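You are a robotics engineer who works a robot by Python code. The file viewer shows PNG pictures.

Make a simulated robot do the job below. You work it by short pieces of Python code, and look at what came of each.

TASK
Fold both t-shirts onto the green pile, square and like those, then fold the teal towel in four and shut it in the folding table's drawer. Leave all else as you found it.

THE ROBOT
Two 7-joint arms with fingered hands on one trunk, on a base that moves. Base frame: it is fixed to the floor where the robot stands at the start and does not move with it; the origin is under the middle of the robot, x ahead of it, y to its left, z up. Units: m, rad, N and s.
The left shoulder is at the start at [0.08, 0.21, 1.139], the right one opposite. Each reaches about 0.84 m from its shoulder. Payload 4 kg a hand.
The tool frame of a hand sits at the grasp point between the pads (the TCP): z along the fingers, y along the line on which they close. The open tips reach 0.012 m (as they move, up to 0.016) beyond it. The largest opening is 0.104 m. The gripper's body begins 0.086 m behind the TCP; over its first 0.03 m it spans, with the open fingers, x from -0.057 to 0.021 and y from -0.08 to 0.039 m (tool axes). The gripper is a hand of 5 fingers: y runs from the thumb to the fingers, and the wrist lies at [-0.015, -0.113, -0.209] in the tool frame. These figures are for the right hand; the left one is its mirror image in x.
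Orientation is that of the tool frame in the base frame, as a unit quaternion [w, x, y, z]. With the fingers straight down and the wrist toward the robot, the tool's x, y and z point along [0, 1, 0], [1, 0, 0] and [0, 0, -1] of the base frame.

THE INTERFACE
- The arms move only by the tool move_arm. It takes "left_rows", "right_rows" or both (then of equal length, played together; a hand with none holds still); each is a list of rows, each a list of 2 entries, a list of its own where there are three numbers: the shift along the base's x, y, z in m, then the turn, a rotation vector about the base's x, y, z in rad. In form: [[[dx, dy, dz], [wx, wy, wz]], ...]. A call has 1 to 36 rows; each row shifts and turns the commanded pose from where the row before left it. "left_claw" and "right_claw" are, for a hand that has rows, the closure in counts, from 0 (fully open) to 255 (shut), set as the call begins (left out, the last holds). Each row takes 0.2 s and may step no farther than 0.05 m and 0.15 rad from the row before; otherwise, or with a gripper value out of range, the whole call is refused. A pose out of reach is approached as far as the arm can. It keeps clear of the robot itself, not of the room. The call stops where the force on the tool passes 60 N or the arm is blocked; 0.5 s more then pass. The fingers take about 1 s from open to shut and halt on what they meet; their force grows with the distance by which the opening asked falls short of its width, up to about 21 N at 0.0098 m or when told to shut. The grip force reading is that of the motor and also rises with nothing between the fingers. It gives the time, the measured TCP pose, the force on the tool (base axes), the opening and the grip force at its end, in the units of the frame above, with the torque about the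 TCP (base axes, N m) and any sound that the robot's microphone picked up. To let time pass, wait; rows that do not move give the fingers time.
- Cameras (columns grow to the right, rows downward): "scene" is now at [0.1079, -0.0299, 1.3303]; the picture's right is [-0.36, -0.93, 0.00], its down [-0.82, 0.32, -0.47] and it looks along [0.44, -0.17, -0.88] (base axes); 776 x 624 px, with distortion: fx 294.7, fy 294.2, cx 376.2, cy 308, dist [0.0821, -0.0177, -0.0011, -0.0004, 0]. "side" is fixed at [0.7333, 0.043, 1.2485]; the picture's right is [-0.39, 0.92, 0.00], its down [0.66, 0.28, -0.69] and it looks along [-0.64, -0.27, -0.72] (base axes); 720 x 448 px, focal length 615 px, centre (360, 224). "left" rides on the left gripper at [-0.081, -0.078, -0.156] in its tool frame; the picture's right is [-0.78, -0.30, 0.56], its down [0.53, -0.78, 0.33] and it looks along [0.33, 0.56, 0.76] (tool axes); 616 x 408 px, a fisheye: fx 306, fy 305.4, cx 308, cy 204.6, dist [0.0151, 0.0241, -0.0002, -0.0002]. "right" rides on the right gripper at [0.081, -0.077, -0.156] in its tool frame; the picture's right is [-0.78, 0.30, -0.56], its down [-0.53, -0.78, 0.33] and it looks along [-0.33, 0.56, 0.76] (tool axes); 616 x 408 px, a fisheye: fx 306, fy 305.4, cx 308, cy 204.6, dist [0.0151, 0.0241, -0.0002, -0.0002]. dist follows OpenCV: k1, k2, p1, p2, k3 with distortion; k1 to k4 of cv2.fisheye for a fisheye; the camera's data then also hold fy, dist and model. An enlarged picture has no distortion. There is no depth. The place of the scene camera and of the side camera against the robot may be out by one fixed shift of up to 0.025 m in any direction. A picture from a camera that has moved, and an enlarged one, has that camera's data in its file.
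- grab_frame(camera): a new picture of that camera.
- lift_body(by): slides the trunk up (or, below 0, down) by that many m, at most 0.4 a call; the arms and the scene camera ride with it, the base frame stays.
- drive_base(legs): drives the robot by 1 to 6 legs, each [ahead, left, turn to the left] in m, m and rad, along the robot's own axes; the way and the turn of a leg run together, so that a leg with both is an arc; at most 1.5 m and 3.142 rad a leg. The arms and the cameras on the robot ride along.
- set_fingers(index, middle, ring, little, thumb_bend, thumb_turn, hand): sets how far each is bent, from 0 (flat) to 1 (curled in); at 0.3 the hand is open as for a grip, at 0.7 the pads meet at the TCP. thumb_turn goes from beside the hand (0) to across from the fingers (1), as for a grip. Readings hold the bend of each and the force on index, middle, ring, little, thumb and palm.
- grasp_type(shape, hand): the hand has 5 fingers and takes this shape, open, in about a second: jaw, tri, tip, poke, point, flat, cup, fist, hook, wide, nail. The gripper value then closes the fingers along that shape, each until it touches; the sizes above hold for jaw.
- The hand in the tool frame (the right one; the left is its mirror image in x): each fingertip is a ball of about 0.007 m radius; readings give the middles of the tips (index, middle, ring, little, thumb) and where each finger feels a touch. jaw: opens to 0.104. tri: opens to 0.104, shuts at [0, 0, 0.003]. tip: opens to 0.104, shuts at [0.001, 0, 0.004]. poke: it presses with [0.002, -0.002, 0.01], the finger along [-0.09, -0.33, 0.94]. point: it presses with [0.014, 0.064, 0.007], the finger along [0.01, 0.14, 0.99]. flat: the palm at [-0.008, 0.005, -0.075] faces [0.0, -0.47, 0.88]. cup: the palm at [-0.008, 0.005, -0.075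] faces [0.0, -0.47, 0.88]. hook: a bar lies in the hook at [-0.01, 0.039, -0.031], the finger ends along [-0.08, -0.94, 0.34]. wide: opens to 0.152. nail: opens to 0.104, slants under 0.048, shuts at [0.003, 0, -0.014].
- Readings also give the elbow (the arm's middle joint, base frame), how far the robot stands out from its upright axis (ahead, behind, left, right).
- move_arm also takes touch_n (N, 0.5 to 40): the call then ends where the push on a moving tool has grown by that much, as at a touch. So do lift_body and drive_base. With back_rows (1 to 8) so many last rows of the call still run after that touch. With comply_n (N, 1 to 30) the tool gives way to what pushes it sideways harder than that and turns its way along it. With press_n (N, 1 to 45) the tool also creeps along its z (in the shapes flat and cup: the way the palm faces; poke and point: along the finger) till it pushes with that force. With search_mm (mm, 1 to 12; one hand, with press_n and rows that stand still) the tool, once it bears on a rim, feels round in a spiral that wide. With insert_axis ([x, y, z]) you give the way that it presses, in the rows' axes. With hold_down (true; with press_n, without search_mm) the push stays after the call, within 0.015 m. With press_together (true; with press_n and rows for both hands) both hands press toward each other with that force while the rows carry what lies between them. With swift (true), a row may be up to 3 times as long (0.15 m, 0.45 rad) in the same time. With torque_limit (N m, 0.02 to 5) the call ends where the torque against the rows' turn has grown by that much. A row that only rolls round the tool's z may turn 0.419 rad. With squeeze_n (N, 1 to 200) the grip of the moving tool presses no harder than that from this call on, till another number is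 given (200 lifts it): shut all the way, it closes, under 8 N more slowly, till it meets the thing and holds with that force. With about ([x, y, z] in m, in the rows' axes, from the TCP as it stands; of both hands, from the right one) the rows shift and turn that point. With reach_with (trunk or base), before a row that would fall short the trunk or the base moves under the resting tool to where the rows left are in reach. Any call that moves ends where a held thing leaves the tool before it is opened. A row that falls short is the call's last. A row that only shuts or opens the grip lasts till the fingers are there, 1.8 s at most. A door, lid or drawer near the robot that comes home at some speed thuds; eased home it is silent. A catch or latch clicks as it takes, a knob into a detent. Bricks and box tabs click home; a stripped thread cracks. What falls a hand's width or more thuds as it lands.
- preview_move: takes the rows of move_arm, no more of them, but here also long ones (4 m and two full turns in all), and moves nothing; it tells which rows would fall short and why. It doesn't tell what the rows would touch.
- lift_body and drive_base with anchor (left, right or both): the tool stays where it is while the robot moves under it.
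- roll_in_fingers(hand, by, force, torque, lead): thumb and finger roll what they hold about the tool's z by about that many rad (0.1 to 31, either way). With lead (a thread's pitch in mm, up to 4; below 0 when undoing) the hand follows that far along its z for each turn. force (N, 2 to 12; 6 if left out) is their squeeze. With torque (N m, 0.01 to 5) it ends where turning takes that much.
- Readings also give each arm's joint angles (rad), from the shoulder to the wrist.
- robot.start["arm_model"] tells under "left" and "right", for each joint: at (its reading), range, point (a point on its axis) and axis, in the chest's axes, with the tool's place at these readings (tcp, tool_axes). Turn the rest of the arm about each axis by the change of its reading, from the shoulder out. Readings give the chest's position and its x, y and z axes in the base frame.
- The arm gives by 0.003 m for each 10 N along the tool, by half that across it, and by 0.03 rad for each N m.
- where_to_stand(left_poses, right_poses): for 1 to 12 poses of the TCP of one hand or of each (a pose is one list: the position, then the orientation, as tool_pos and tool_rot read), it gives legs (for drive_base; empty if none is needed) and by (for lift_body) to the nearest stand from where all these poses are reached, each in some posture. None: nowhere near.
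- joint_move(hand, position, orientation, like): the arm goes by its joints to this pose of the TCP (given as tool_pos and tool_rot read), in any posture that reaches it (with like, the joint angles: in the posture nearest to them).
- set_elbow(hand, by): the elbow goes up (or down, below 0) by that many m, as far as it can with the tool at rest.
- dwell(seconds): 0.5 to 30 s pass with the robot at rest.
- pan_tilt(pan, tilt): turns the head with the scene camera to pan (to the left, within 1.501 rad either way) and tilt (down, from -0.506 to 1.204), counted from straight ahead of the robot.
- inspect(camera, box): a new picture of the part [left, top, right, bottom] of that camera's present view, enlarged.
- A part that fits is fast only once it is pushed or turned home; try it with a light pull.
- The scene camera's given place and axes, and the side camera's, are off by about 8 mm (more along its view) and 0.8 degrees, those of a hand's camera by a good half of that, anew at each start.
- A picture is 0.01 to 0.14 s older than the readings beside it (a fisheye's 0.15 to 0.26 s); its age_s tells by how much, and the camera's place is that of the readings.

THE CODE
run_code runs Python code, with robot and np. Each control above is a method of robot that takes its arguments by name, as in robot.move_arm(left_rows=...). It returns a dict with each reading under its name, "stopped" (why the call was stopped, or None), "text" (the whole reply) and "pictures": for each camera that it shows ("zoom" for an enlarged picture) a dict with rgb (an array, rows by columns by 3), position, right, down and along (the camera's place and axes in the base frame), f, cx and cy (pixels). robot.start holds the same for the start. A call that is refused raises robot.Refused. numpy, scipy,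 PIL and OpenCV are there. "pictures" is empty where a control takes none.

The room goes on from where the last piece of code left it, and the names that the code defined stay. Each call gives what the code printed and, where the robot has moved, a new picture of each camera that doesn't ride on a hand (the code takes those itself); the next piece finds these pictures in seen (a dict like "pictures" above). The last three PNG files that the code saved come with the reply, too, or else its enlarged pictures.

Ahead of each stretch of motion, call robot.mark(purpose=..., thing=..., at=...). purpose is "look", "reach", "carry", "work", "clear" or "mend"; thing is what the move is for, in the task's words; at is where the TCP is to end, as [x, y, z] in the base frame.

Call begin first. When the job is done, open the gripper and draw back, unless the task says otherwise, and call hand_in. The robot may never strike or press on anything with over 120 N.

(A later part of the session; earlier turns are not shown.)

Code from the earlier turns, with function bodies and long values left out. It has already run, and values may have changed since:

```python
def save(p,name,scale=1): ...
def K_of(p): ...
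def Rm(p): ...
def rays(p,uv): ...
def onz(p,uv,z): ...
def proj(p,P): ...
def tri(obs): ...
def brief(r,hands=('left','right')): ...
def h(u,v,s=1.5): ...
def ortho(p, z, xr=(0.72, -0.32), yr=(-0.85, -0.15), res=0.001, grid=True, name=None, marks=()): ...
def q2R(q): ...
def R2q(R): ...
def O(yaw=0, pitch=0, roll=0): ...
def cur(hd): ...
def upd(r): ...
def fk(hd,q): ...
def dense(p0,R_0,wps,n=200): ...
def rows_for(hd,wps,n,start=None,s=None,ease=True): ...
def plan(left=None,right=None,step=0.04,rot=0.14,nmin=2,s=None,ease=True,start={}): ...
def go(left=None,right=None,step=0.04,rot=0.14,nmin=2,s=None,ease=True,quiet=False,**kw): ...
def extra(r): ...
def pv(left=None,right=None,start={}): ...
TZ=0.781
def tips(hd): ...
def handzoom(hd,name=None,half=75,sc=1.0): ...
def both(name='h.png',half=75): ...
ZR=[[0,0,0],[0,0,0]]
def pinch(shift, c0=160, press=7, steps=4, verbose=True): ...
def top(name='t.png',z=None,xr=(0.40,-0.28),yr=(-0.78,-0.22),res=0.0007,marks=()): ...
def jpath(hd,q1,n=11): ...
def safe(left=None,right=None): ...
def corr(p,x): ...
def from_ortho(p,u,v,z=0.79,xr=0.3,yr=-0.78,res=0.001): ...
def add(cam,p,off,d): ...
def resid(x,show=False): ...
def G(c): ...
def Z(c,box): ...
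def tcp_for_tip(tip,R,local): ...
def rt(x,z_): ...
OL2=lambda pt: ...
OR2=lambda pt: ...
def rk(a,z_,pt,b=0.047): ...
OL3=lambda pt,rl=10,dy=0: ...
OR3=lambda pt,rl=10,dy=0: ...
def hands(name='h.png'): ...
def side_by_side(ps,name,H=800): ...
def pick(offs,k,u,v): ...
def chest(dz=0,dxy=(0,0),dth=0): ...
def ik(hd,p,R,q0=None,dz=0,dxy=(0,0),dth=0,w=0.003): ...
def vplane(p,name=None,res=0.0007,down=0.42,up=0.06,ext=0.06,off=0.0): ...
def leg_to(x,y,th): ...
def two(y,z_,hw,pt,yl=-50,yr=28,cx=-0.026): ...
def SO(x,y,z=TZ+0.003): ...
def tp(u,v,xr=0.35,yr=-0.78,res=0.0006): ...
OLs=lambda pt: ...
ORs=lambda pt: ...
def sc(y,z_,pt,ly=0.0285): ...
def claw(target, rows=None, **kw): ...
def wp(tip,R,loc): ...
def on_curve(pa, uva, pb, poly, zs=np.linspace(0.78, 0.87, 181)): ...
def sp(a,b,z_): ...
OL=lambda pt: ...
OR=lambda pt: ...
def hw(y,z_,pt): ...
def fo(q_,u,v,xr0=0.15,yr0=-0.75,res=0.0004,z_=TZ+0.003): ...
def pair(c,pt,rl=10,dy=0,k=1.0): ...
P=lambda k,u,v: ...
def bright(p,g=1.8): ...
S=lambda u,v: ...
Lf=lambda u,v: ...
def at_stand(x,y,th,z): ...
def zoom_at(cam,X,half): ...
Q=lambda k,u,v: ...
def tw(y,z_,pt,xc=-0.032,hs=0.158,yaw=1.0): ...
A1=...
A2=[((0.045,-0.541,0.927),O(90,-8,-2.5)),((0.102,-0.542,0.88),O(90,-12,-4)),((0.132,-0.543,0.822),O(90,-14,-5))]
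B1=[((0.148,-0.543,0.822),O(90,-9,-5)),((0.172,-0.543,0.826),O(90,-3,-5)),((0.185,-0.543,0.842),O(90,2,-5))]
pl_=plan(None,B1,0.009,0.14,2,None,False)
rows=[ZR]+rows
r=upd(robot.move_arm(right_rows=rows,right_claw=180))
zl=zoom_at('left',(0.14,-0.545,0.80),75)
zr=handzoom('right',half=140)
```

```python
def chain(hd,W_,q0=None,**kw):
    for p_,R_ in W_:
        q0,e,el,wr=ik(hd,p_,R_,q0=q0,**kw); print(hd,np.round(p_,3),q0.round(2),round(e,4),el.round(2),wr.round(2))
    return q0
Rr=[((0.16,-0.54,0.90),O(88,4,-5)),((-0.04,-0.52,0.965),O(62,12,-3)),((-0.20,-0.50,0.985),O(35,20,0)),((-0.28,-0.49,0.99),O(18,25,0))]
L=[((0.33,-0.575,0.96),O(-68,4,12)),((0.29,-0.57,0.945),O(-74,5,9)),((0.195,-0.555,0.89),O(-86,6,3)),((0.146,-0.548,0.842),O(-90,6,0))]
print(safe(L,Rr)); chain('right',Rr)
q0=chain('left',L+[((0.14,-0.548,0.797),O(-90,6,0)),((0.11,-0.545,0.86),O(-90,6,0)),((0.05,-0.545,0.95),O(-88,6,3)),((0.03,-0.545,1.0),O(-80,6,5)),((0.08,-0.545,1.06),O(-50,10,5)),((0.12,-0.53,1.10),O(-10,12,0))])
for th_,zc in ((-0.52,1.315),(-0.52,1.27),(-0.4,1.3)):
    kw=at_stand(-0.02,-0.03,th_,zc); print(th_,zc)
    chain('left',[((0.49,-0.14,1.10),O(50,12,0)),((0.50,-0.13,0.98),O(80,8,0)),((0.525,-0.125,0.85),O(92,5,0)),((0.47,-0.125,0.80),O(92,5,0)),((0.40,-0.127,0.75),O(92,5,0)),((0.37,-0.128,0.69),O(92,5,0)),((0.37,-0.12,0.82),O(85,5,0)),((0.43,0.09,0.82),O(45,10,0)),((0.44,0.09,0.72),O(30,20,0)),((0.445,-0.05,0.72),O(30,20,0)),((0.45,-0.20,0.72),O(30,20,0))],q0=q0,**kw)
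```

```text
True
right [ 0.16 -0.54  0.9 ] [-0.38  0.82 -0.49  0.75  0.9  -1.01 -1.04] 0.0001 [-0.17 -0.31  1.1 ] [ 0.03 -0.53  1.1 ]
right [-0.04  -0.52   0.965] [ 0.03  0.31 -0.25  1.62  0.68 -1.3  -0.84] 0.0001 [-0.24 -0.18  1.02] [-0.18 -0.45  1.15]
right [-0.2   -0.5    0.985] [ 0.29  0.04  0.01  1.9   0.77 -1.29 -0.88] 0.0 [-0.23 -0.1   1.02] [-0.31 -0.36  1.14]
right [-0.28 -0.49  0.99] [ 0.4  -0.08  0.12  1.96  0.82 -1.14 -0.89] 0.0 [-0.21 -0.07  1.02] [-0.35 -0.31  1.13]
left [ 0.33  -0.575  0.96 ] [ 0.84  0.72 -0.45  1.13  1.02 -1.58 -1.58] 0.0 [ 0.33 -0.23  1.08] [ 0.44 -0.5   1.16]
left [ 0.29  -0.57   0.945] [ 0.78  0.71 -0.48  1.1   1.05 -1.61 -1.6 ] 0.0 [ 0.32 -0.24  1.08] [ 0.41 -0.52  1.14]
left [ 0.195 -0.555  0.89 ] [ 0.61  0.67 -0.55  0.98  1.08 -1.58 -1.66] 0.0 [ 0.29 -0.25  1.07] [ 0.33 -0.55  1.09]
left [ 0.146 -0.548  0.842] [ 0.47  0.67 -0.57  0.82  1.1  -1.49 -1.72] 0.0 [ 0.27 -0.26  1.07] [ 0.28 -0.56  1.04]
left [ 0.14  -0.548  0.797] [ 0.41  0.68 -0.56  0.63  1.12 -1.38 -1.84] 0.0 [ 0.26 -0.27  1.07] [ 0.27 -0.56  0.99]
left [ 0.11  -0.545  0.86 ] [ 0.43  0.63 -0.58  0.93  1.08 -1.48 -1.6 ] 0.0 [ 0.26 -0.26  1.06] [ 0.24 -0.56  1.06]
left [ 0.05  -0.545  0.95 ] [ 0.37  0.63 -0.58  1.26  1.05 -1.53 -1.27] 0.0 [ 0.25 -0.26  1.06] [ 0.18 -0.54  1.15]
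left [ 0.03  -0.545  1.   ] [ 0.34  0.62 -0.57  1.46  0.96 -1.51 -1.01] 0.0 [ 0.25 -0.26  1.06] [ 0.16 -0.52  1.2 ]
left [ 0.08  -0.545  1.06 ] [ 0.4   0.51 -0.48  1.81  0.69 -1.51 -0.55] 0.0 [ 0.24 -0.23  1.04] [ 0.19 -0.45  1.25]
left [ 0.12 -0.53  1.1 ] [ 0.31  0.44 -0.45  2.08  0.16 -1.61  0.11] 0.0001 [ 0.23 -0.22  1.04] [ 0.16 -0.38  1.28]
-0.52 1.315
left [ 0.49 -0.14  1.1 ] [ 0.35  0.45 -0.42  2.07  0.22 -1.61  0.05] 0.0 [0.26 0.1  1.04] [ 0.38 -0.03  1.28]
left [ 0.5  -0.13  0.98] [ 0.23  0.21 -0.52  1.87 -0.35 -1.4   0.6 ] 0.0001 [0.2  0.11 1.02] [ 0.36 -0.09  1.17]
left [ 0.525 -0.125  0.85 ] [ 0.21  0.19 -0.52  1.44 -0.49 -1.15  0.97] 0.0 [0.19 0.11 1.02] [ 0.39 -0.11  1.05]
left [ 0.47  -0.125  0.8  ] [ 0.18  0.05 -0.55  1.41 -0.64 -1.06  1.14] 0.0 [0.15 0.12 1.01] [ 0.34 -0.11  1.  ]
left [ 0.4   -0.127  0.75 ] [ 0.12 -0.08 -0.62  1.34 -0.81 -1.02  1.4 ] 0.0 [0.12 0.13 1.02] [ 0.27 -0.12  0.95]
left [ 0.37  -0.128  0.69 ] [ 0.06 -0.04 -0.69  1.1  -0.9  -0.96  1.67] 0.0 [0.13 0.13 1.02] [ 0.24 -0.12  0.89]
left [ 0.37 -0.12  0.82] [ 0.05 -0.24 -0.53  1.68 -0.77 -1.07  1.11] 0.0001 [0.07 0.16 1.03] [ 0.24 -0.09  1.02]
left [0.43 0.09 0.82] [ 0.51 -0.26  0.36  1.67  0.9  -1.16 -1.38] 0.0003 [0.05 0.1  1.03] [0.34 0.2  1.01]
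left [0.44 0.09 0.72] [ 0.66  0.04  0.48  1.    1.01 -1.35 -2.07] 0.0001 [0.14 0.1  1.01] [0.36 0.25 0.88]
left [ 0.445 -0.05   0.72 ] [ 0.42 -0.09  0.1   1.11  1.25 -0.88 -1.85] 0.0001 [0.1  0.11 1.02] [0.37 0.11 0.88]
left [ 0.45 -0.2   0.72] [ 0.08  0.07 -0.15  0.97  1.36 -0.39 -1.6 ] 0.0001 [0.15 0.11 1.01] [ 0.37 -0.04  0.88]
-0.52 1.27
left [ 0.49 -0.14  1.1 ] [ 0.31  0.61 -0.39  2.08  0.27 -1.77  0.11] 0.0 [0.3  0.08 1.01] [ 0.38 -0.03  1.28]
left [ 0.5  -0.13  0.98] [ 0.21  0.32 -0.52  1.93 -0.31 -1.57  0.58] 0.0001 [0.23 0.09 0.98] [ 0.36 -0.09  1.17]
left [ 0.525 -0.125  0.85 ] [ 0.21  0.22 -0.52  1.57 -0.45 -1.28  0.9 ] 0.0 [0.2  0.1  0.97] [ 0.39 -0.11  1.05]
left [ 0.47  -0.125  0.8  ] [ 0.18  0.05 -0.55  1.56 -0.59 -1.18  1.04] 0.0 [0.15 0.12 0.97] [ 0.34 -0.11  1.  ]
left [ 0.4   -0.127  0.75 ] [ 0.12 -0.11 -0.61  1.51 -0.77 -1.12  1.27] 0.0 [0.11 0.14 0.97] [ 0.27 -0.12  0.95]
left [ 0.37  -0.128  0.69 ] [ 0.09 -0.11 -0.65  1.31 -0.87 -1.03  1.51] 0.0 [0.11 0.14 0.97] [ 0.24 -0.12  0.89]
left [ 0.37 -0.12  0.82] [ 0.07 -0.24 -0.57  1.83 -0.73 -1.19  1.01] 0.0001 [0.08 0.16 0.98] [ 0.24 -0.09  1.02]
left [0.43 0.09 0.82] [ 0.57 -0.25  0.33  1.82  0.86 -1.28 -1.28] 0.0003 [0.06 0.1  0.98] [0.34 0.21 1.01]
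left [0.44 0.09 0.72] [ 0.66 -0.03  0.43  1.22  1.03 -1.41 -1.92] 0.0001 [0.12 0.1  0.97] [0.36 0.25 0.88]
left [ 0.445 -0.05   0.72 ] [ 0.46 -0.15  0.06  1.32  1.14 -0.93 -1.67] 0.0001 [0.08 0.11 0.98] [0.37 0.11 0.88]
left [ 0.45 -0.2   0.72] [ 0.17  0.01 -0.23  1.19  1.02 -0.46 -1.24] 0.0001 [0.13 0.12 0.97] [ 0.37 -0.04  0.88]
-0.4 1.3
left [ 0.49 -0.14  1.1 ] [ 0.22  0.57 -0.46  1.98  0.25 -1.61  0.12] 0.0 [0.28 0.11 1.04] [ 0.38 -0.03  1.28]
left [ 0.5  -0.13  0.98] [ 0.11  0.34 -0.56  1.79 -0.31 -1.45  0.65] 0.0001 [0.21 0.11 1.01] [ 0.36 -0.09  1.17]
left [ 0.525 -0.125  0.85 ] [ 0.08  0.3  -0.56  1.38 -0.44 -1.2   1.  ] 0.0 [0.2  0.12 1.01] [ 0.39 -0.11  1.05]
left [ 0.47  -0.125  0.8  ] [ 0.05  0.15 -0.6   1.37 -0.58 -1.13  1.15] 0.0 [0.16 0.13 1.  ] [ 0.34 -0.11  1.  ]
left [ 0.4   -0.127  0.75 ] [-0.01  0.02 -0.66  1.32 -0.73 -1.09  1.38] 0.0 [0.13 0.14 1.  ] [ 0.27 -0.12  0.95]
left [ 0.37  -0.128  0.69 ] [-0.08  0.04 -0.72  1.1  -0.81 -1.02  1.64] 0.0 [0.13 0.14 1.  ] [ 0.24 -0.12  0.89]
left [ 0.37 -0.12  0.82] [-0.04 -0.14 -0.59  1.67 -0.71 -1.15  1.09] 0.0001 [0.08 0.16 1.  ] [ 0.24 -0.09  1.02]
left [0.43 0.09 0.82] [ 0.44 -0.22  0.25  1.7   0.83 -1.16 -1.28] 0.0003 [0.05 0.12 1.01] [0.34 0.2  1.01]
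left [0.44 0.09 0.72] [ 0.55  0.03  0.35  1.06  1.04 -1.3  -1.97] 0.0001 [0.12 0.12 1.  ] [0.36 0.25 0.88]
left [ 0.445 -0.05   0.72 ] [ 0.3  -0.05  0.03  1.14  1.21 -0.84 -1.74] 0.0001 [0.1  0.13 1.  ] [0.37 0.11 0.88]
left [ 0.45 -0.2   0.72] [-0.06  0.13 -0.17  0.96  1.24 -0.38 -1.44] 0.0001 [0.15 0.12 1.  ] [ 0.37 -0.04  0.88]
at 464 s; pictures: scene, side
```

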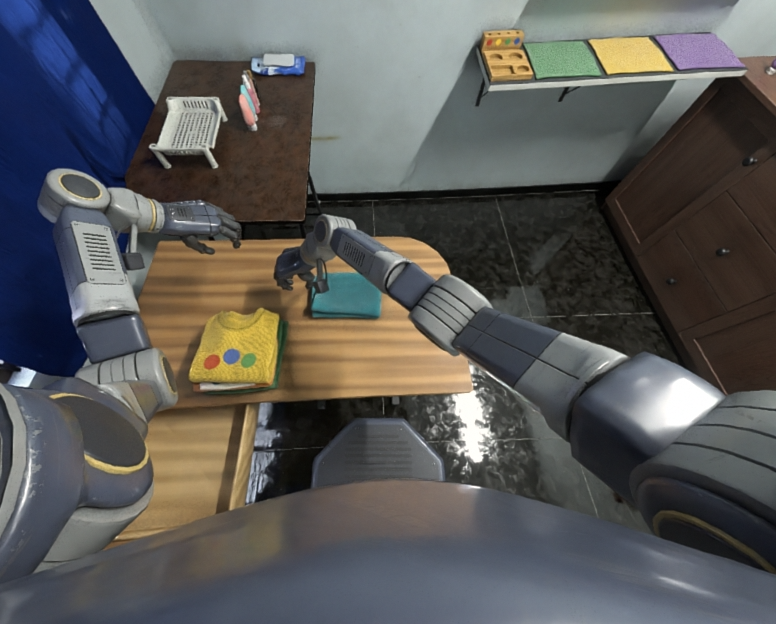

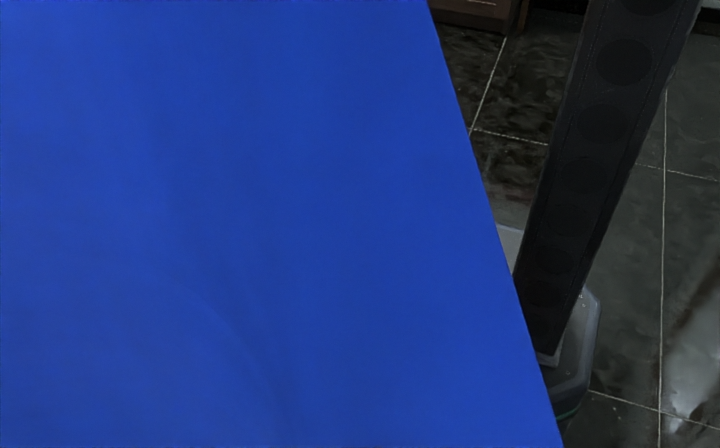

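```python
Rr=[((0.16,-0.54,0.90),O(88,4,-5)),((-0.03,-0.535,0.965),O(64,10,-3)),((-0.19,-0.54,0.995),O(38,17,0)),((-0.29,-0.545,1.005),O(22,20,0))]
L=[((0.329,-0.575,0.959),O(-68.5,4,12)),((0.295,-0.57,0.945),O(-74,5,9)),((0.195,-0.555,0.89),O(-86,6,3)),((0.146,-0.548,0.845),O(-90,6,0))]
robot.mark(purpose='reach',thing='teal towel',at=[0.146,-0.548,0.845])
if safe(L,Rr):
    r=go(L,Rr,s=[0,.16,.48,.78,1],step=0.04,left_claw=145,right_claw=150)
    q=top('t.png',xr=(0.30,-0.20),yr=(-0.72,-0.36),res=0.0006)
    zl=handzoom('left','a.png',half=140); print(tips('left').round(4))
    ortho(zl,TZ+0.004,(0.22,0.04),(-0.64,-0.45),0.00025,name='c.png',marks=list(tips('left')))
```

```text
rows 23
t=470.0 stopped=None base=[-0.0205, -0.0288, -1.585] chest=[-0.0233, -0.0346, 1.3136]
 left: pos=[0.1455, -0.5479, 0.8453] rot=[0.037, 0.708, -0.705, -0.035] F=[-0.5, -0.3, 0.2] w=0.0447 gf=0.1 ff=[0.0, 0.1, 0.0, 0.0, 0.1, 0.1] elbow=[0.2697, -0.2573, 1.0676] q=[0.473, 0.656, -0.55, 0.841, 1.075, -1.501, -1.707]
 right: pos=[-0.2901, -0.5444, 1.0052] rot=[0.17, 0.967, 0.187, 0.033] F=[0.1, 0.8, -0.4] w=0.041 gf=0.0 ff=[0.1, 0.0, 0.0, 0.1, 0.0, 0.0] elbow=[-0.2604, -0.1447, 1.0188] q=[0.538, 0.218, -0.11, 1.801, 0.714, -1.283, -0.754]
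   > left joints allow a turn about the tool's z of: [0.873, -4.363]
   > right joints allow a turn about the tool's z of: [4.363, -3.142]
[[ 0.1163 -0.5423  0.8439]
 [ 0.1147 -0.5593  0.844 ]
 [ 0.1151 -0.5759  0.8489]
 [ 0.1167 -0.5911  0.8612]
 [ 0.1769 -0.5477  0.8392]]
at 470 s; pictures: scene, side, t.png, a.png, c.png
```

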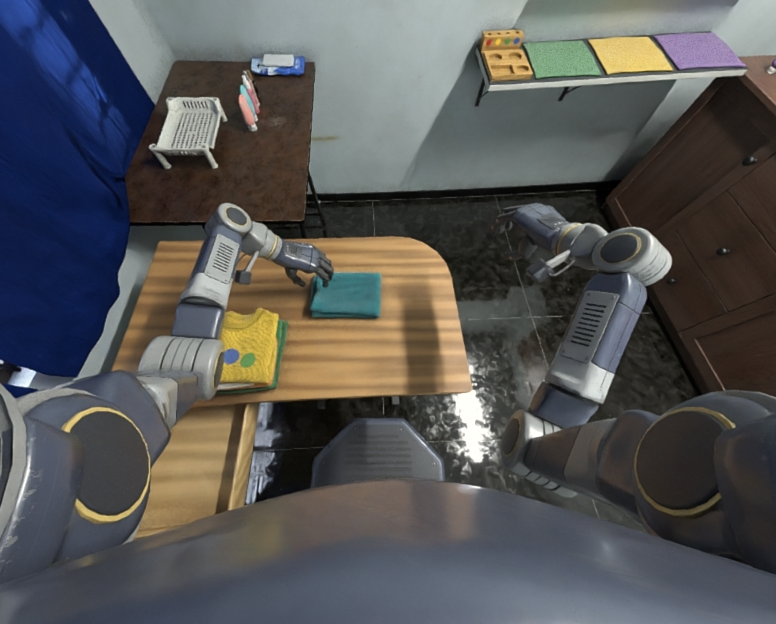

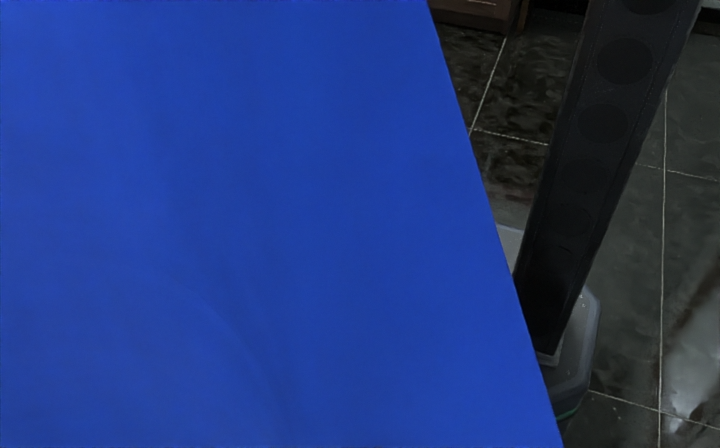

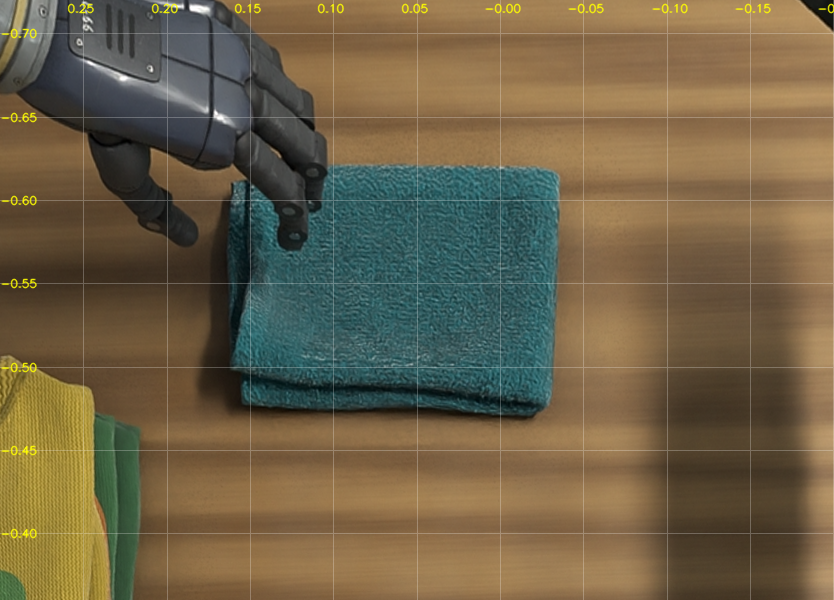

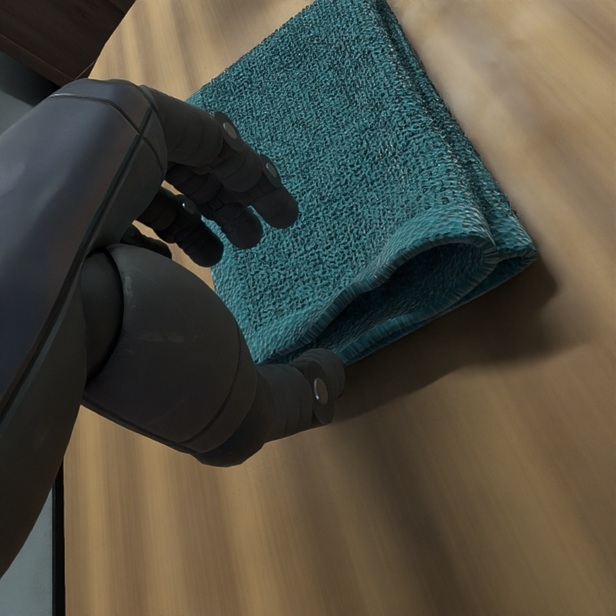

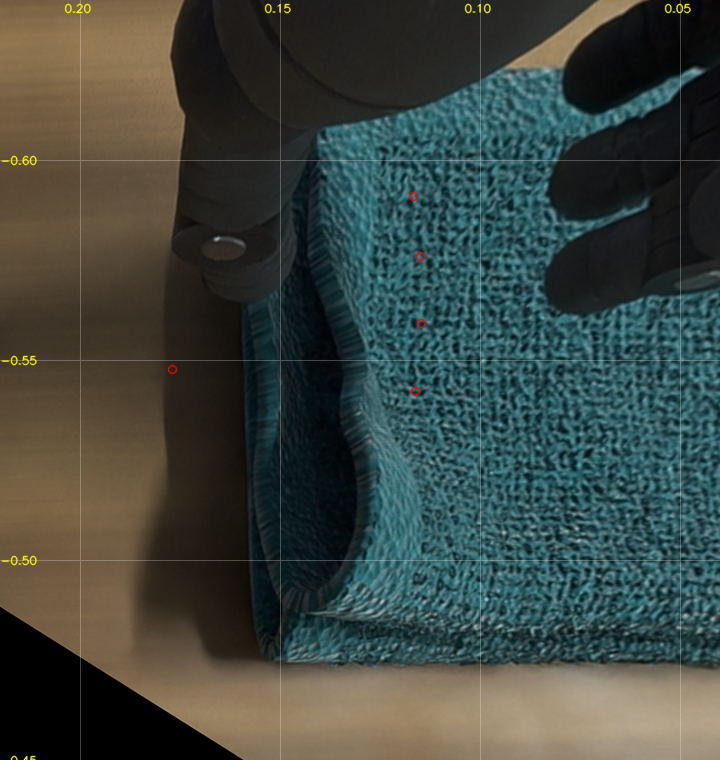

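```python
robot.mark(purpose='reach',thing='teal towel',at=[0.141,-0.546,0.799])
r=go([((0.141,-0.546,0.814),O(-90,6,0))],None,step=0.02,quiet=True)
r=upd(robot.move_arm(left_rows=[[[0,0,-0.004],[0,0,0]]]*6,touch_n=2.5)); brief(r,['left']); extra(r)
print(tips('left').round(4)); handzoom('left','b.png',half=100)
```

```text
> left joints allow a turn about the tool's z of: [0.524, -4.014]
t=472.4 stopped=stopped in row 5 (left hand): the force on the tool changed by as much as was asked; the commanded pose now lies on the row's line, as far along as the tool got base=[-0.0204, -0.0288, -1.585] chest=[-0.0233, -0.0343, 1.3136]
 left: pos=[0.1403, -0.5464, 0.8012] rot=[-0.038, -0.704, 0.708, 0.04] F=[-0.4, 1.0, 3.0] w=0.0453 gf=0.0 ff=[0.0, 0.0, 0.0, 0.0, 0.0, 0.0] elbow=[0.2616, -0.2705, 1.0712] q=[0.414, 0.67, -0.529, 0.649, 1.101, -1.403, -1.838]
   > left joints allow a turn about the tool's z of: [0.524, -4.014]
   > stopped in row 5 (left hand): the force on the tool changed by as much as was asked; the commanded pose now lies on the row's line, as far along as the tool got
[[ 0.1111 -0.5405  0.8001]
 [ 0.1093 -0.5575  0.8001]
 [ 0.1097 -0.5741  0.8049]
 [ 0.1112 -0.5894  0.8172]
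 [ 0.1717 -0.5465  0.7948]]
at 472 s; pictures: scene, side, b.png
```

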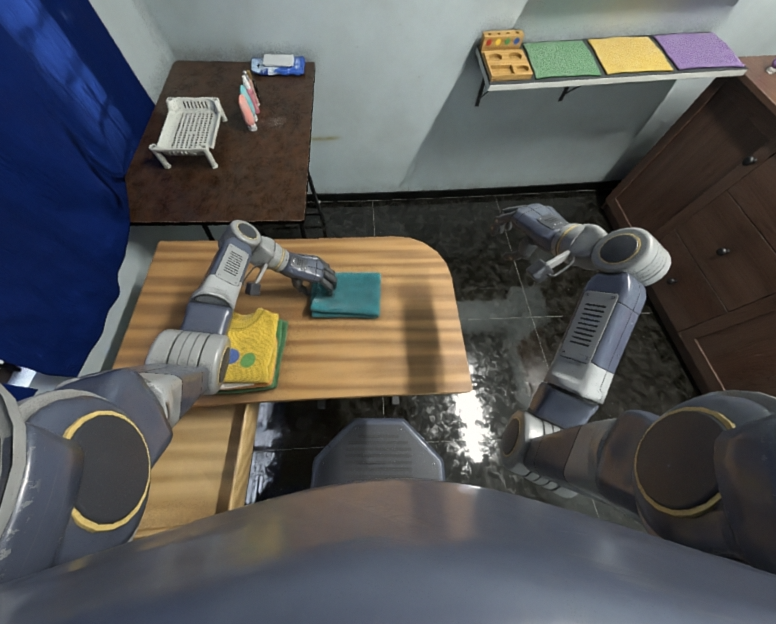

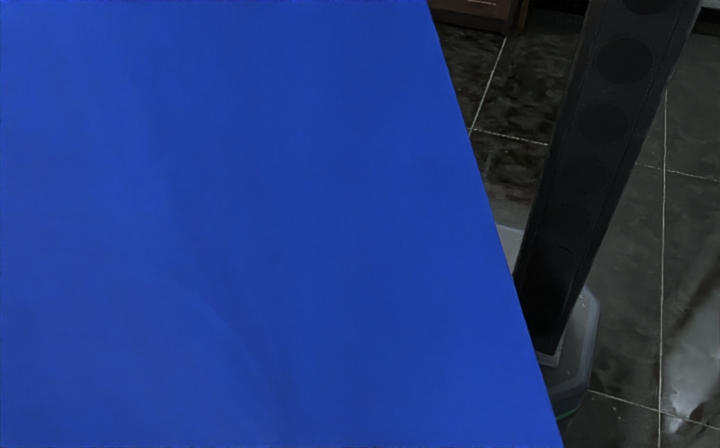

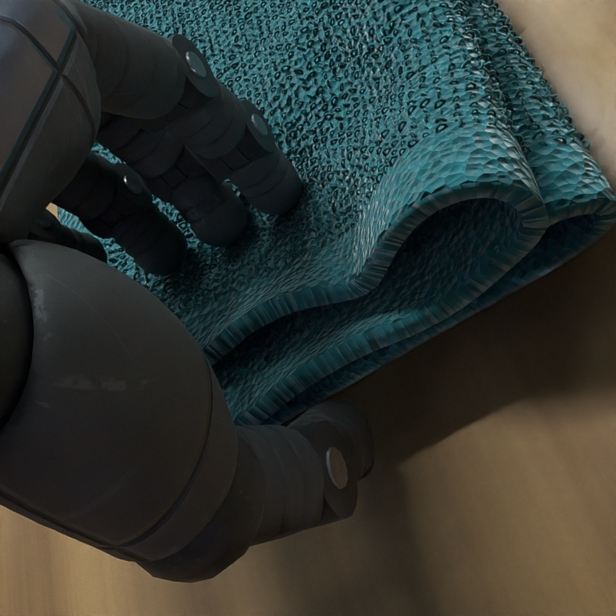

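```python
w=(O(-90,10.5,0)*O(-90,6,0).inv()).as_rotvec()
r=upd(robot.move_arm(left_rows=[[[0,0,-0.0012],(w/2).tolist()]]*2+[ZR],press_n=7)); brief(r,['left']); print(tips('left').round(4))
handzoom('left','b.png',half=100)
for c in (180,215,255):
    r=upd(robot.move_arm(left_rows=[[[-0.0033,0,0],[0,0,0]],[[-0.0014,0,0],[0,0,0]]],left_claw=c,press_n=7))
    print(c,r['stopped'],r['left_tool_pos'],r['left_force'],r['left_width'],r['left_grasp_force'],tips('left')[[0,4]].round(4).tolist())
    if r['stopped']: break
if r['left_grasp_force']<5: r=claw({'left':255})
brief(r,['left']); handzoom('left','a.png',half=100); q=top('t.png',xr=(0.30,-0.20),yr=(-0.72,-0.36),res=0.0006)
```

```text
t=473.4 stopped=None base=[-0.0204, -0.0288, -1.585] chest=[-0.0238, -0.0318, 1.3146]
 left: pos=[0.1404, -0.5464, 0.7982] rot=[-0.064, -0.703, 0.705, 0.067] F=[1.7, 0.6, 5.1] w=0.0458 gf=0.0 ff=[0.0, 0.0, 0.0, 0.0, 2.1, 0.1] elbow=[0.2626, -0.276, 1.0758] q=[0.401, 0.698, -0.49, 0.545, 1.166, -1.417, -1.93]
[[ 0.1112 -0.5406  0.7993]
 [ 0.1111 -0.5576  0.8003]
 [ 0.1102 -0.5742  0.8041]
 [ 0.1127 -0.5895  0.8162]
 [ 0.1712 -0.5464  0.7895]]
180 None [0.1357, -0.5461, 0.7978] [-1.5, -0.4, 4.2] 0.0324 14.4 [[0.1146, -0.5401, 0.7979], [0.1525, -0.5448, 0.7935]]
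215 None [0.1305, -0.5478, 0.7987] [-0.7, 0.1, 6.1] 0.0169 7.2 [[0.1166, -0.5412, 0.7974], [0.1389, -0.5469, 0.7953]]
255 None [0.1267, -0.5476, 0.7986] [1.6, -0.8, 8.3] 0.0103 21.4 [[0.1144, -0.5408, 0.7964], [0.1346, -0.5464, 0.7956]]
t=476.6 stopped=None base=[-0.0204, -0.0288, -1.585] chest=[-0.0239, -0.0318, 1.3146]
 left: pos=[0.1267, -0.5476, 0.7986] rot=[-0.066, -0.703, 0.705, 0.066] F=[1.6, -0.8, 8.3] w=0.0103 gf=21.4 ff=[0.0, 0.0, 0.1, 0.0, 0.0, 0.1] elbow=[0.2567, -0.2761, 1.0712] q=[0.38, 0.684, -0.489, 0.572, 1.166, -1.4, -1.901]
at 477 s; pictures: scene, side, b.png, a.png, t.png
```

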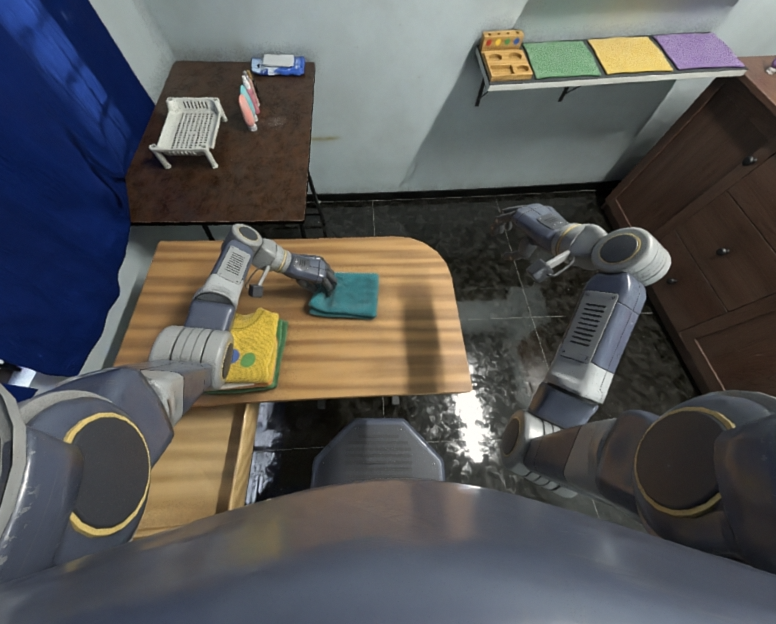

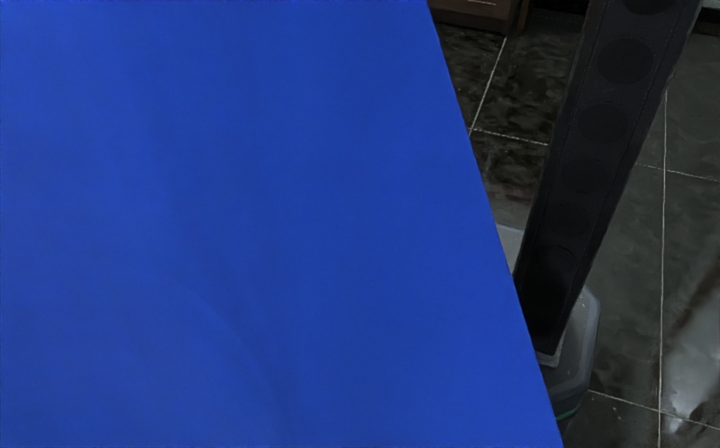

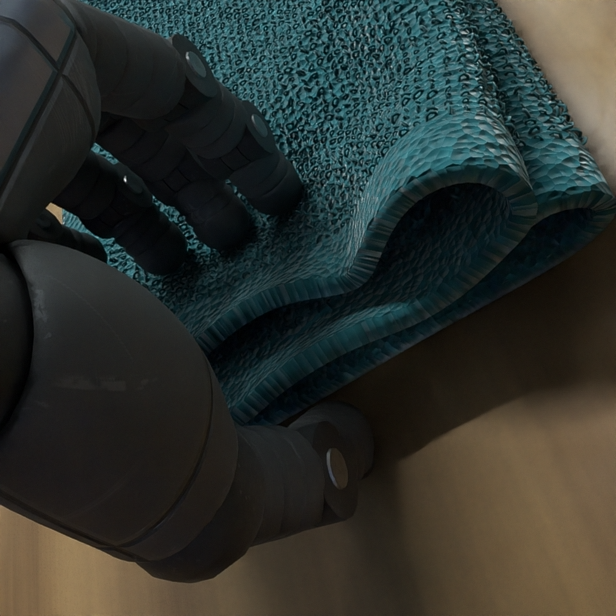

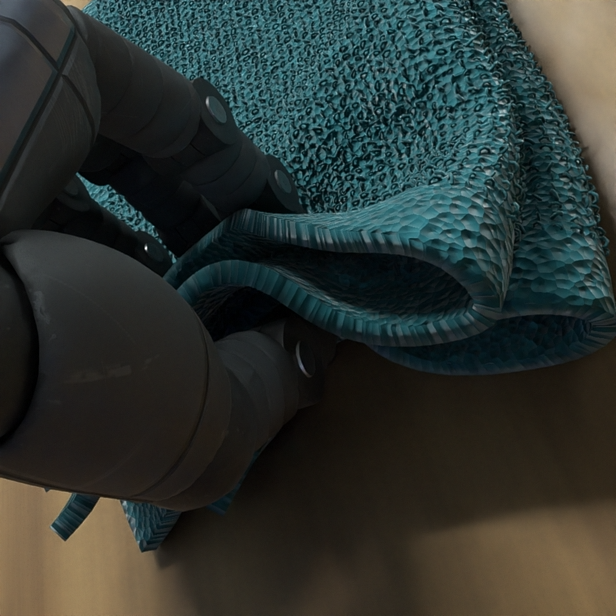

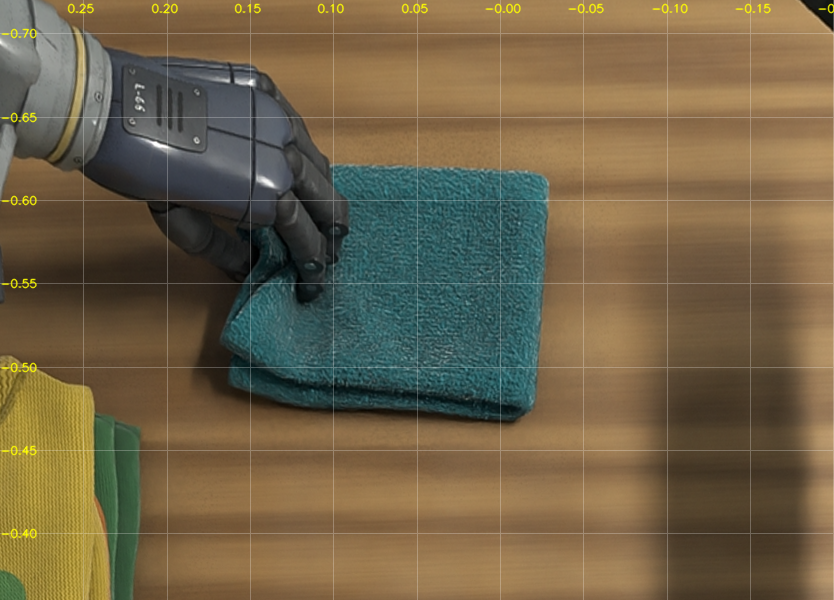

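```python
robot.mark(purpose='carry',thing='teal towel',at=[0.12,-0.53,1.10])
r=go([((0.124,-0.547,0.825),O(-90,10,0)),((0.11,-0.546,0.865),O(-90,10,0))],None,step=0.018)
zl=handzoom('left',half=140); zr=zoom_at('right',(0.08,-0.545,0.82),70); zs=zoom_at('scene',(0.08,-0.545,0.82),50)
o=side_by_side([bright(zl,1.5),bright(zr,1.3),bright(zs,1.3)],'a.png',620)
```

```text
rows 5
t=478.1 stopped=None base=[-0.0205, -0.0288, -1.585] chest=[-0.0246, -0.033, 1.3162]
 left: pos=[0.1105, -0.5457, 0.8631] rot=[-0.06, -0.704, 0.705, 0.06] F=[-0.1, 0.1, -1.1] w=0.0045 gf=20.6 ff=[0.0, 0.1, 0.0, 0.1, 0.0, 0.0] elbow=[0.2614, -0.2548, 1.0609] q=[0.421, 0.625, -0.503, 0.902, 1.105, -1.515, -1.658]
   > left joints allow a turn about the tool's z of: [1.396, -4.538]
at 478 s; pictures: scene, side
```

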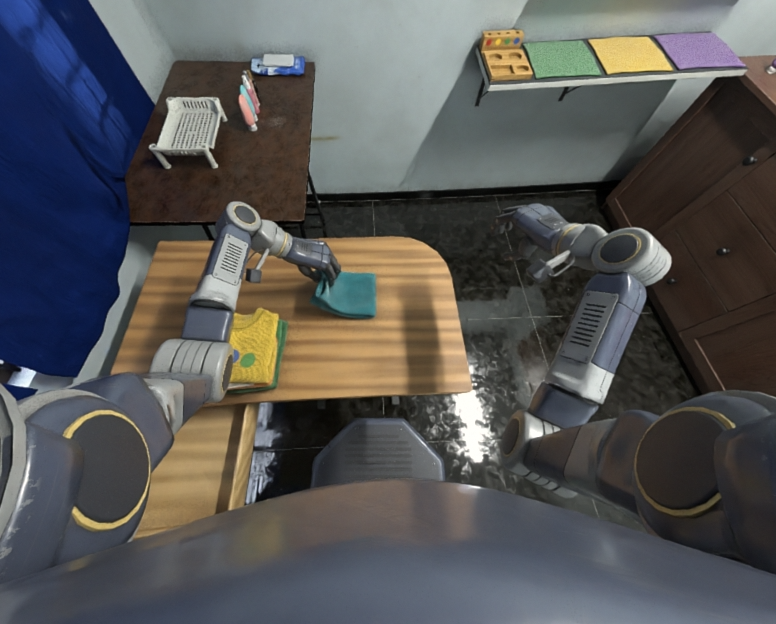

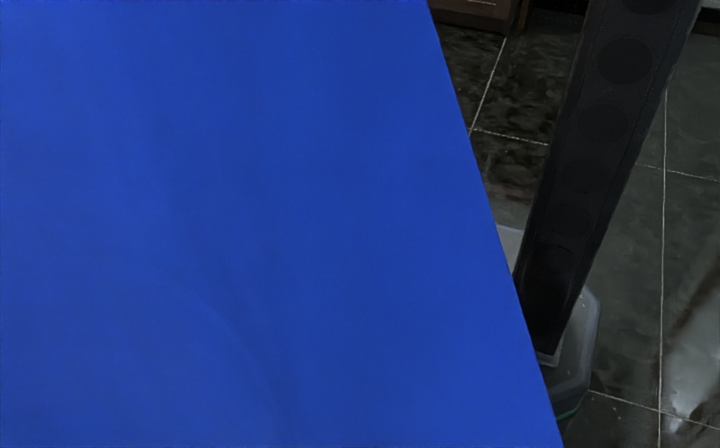

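```python
zl=handzoom('left',half=140); zs=zoom_at('scene',(0.08,-0.545,0.82),50)
o=side_by_side([bright(zl,1.6),bright(zs,1.3)],'b.png',800)
```

```text
at 478 s; pictures: b.png
```

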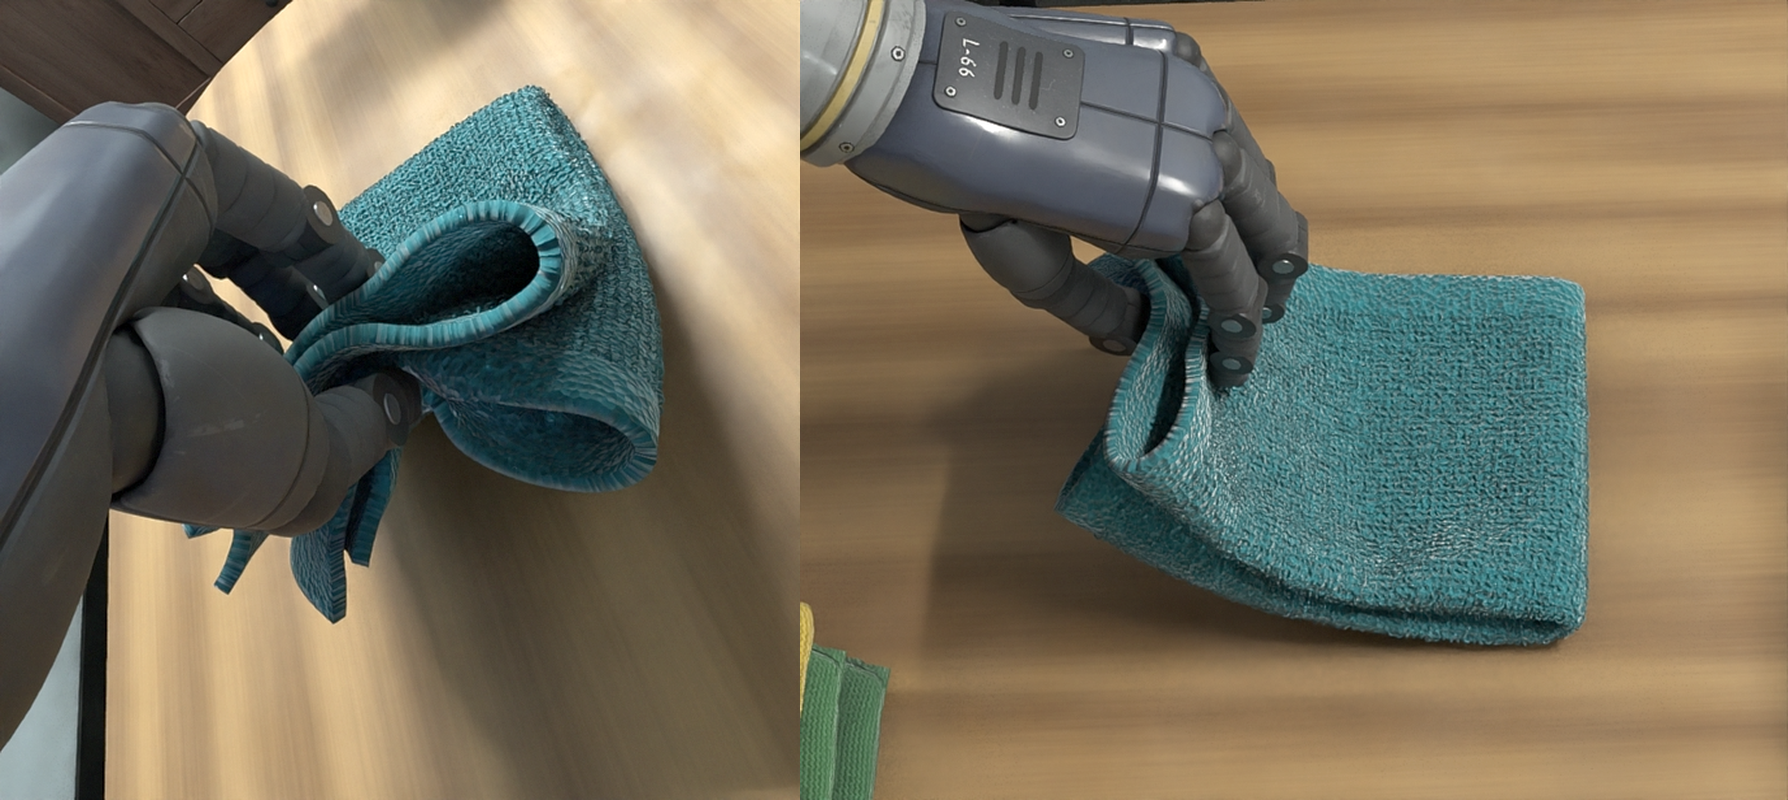

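```python
L=[((0.085,-0.545,0.915),O(-90,10,0)),((0.062,-0.544,0.96),O(-88,10,1)),((0.06,-0.543,1.005),O(-80,10,2))]
if safe(L,None):
    r=go(L,None,step=0.022)
    zl=handzoom('left',half=140); zs=zoom_at('scene',(0.06,-0.545,0.92),55); zr=zoom_at('right',(0.06,-0.545,0.92),110)
    o=side_by_side([bright(zl,1.6),bright(zs,1.3)],'b.png',800); save(zr,'a.png',1.0)
```

```text
rows 10
t=481.3 stopped=None base=[-0.0205, -0.0288, -1.585] chest=[-0.0247, -0.0331, 1.3167]
 left: pos=[0.0602, -0.5425, 1.0039] rot=[0.077, 0.764, -0.639, -0.046] F=[0.0, -0.6, 0.0] w=0.0044 gf=20.4 ff=[0.0, 0.0, 0.0, 0.0, 0.1, 0.1] elbow=[0.2534, -0.2569, 1.0599] q=[0.398, 0.613, -0.492, 1.421, 1.059, -1.59, -1.094]
   > left joints allow a turn about the tool's z of: [2.269, -4.538]
at 484 s; pictures: scene, side, b.png, a.png
```

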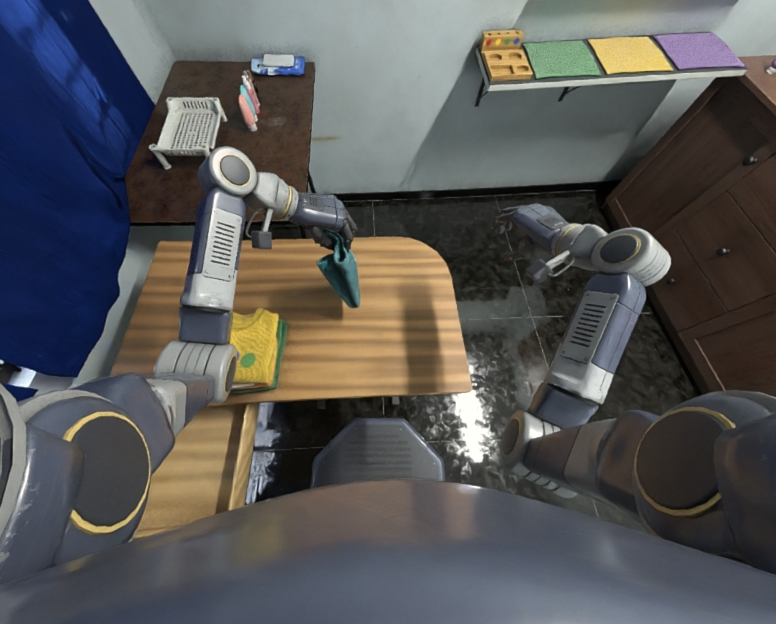

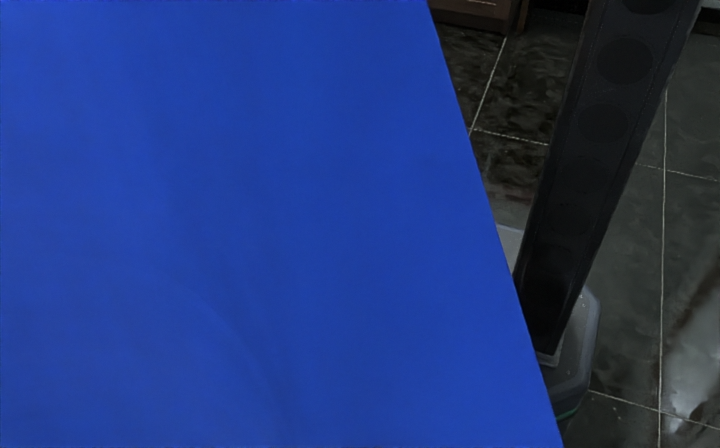

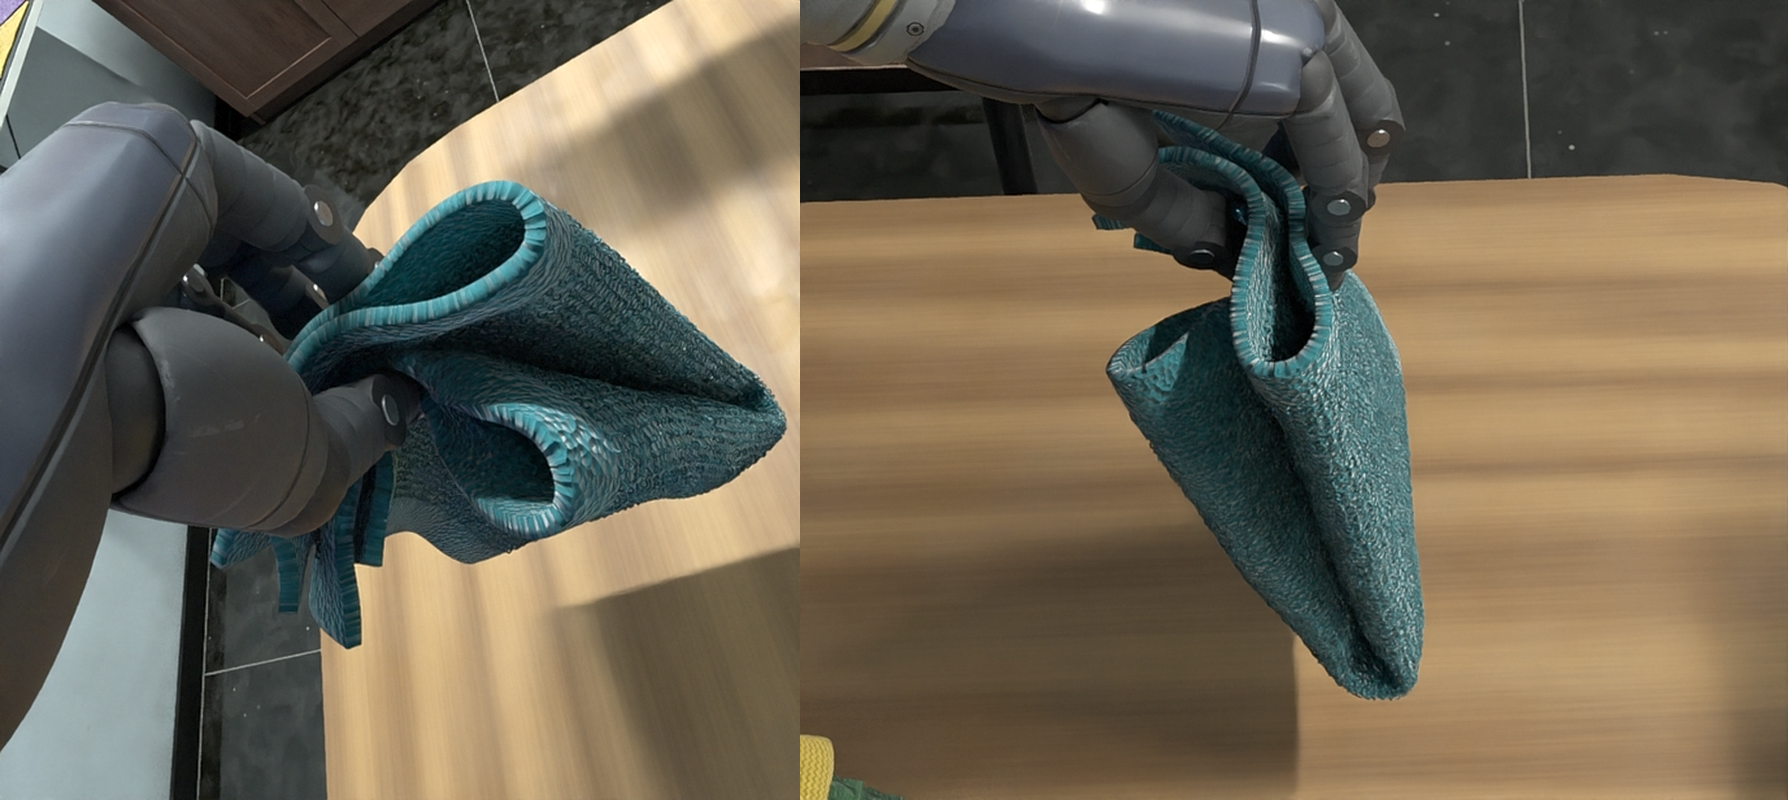

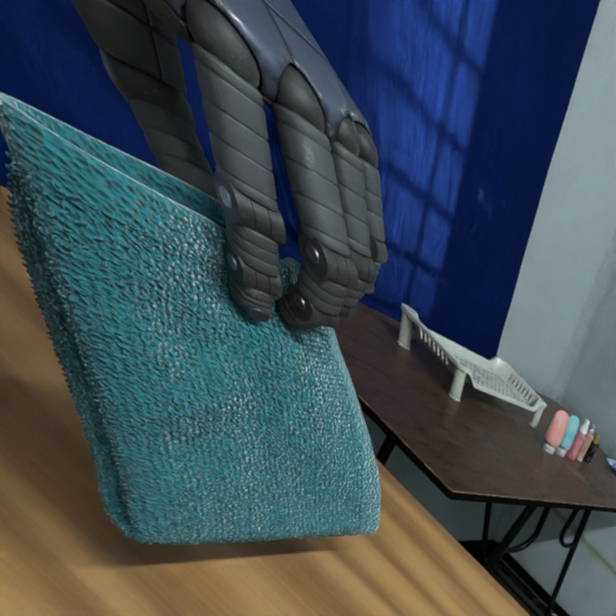

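```python
L=[((0.085,-0.545,1.06),O(-55,10,2)),((0.12,-0.548,1.10),O(-20,10,0)),((0.13,-0.55,1.11),O(0,10,0))]
print(safe(L,None)); q0=chain('left',L)
kw=at_stand(-0.07,-0.02,-0.52,1.315)
chain('left',[((0.46,-0.145,1.11),O(61,10,0)),((0.50,-0.13,0.98),O(82,8,0)),((0.525,-0.125,0.85),O(92,8,0)),((0.47,-0.125,0.80),O(92,10,0)),((0.40,-0.127,0.75),O(92,10,0)),((0.38,-0.128,0.69),O(92,12,0)),((0.37,-0.12,0.82),O(85,10,0)),((0.43,0.09,0.82),O(55,10,0)),((0.44,0.09,0.72),O(45,15,0)),((0.445,-0.05,0.72),O(40,15,0)),((0.45,-0.20,0.72),O(35,15,0))],q0=q0,**kw)
print(leg_to(-0.07,-0.02,-0.52))
```

```text
True
left [ 0.085 -0.545  1.06 ] [ 0.42  0.55 -0.43  1.72  0.82 -1.56 -0.65] 0.0 [ 0.25 -0.24  1.05] [ 0.21 -0.47  1.25]
left [ 0.12  -0.548  1.1  ] [ 0.35  0.53 -0.4   1.96  0.38 -1.61 -0.06] 0.0001 [ 0.24 -0.24  1.05] [ 0.18 -0.41  1.29]
left [ 0.13 -0.55  1.11] [ 0.25  0.55 -0.44  2.    0.04 -1.69  0.27] 0.0 [ 0.23 -0.25  1.05] [ 0.15 -0.4   1.3 ]
left [ 0.46  -0.145  1.11 ] [ 0.24  0.57 -0.44  1.96  0.05 -1.68  0.28] 0.0 [0.24 0.09 1.05] [ 0.34 -0.06  1.3 ]
left [ 0.5  -0.13  0.98] [ 0.22  0.36 -0.48  1.68 -0.3  -1.37  0.63] 0.0001 [0.19 0.1  1.03] [ 0.36 -0.1   1.17]
left [ 0.525 -0.125  0.85 ] [ 0.19  0.33 -0.49  1.27 -0.49 -1.07  1.01] 0.0001 [0.18 0.1  1.03] [ 0.38 -0.11  1.04]
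left [ 0.47  -0.125  0.8  ] [ 0.15  0.17 -0.53  1.26 -0.68 -0.99  1.22] 0.0 [0.13 0.12 1.02] [ 0.32 -0.12  0.99]
left [ 0.4   -0.127  0.75 ] [ 0.08  0.05 -0.6   1.2  -0.85 -0.98  1.47] 0.0 [0.1  0.13 1.01] [ 0.25 -0.12  0.94]
left [ 0.38  -0.128  0.69 ] [-0.01  0.1  -0.66  0.92 -0.97 -0.93  1.81] 0.0001 [0.12 0.12 1.01] [ 0.23 -0.12  0.87]
left [ 0.37 -0.12  0.82] [ 0.06 -0.13 -0.5   1.58 -0.8  -1.    1.14] 0.0001 [0.05 0.15 1.02] [ 0.22 -0.09  1.01]
left [0.43 0.09 0.82] [ 0.47 -0.18  0.29  1.62  0.77 -0.97 -1.12] 0.0004 [0.03 0.12 1.02] [0.32 0.19 1.01]
left [0.44 0.09 0.72] [ 0.55  0.    0.36  1.08  1.06 -0.98 -1.76] 0.0001 [0.08 0.11 1.01] [0.33 0.22 0.89]
left [ 0.445 -0.05   0.72 ] [ 0.28  0.    0.1   1.08  1.1  -0.64 -1.51] 0.0001 [0.08 0.12 1.01] [0.35 0.09 0.89]
left [ 0.45 -0.2   0.72] [-0.05  0.23 -0.02  0.84  1.   -0.36 -1.2 ] 0.0001 [0.14 0.09 1.02] [ 0.37 -0.06  0.89]
[-0.03373860484154231, -0.04052770316564941, 1.065]
at 485 s; pictures: scene, side
```

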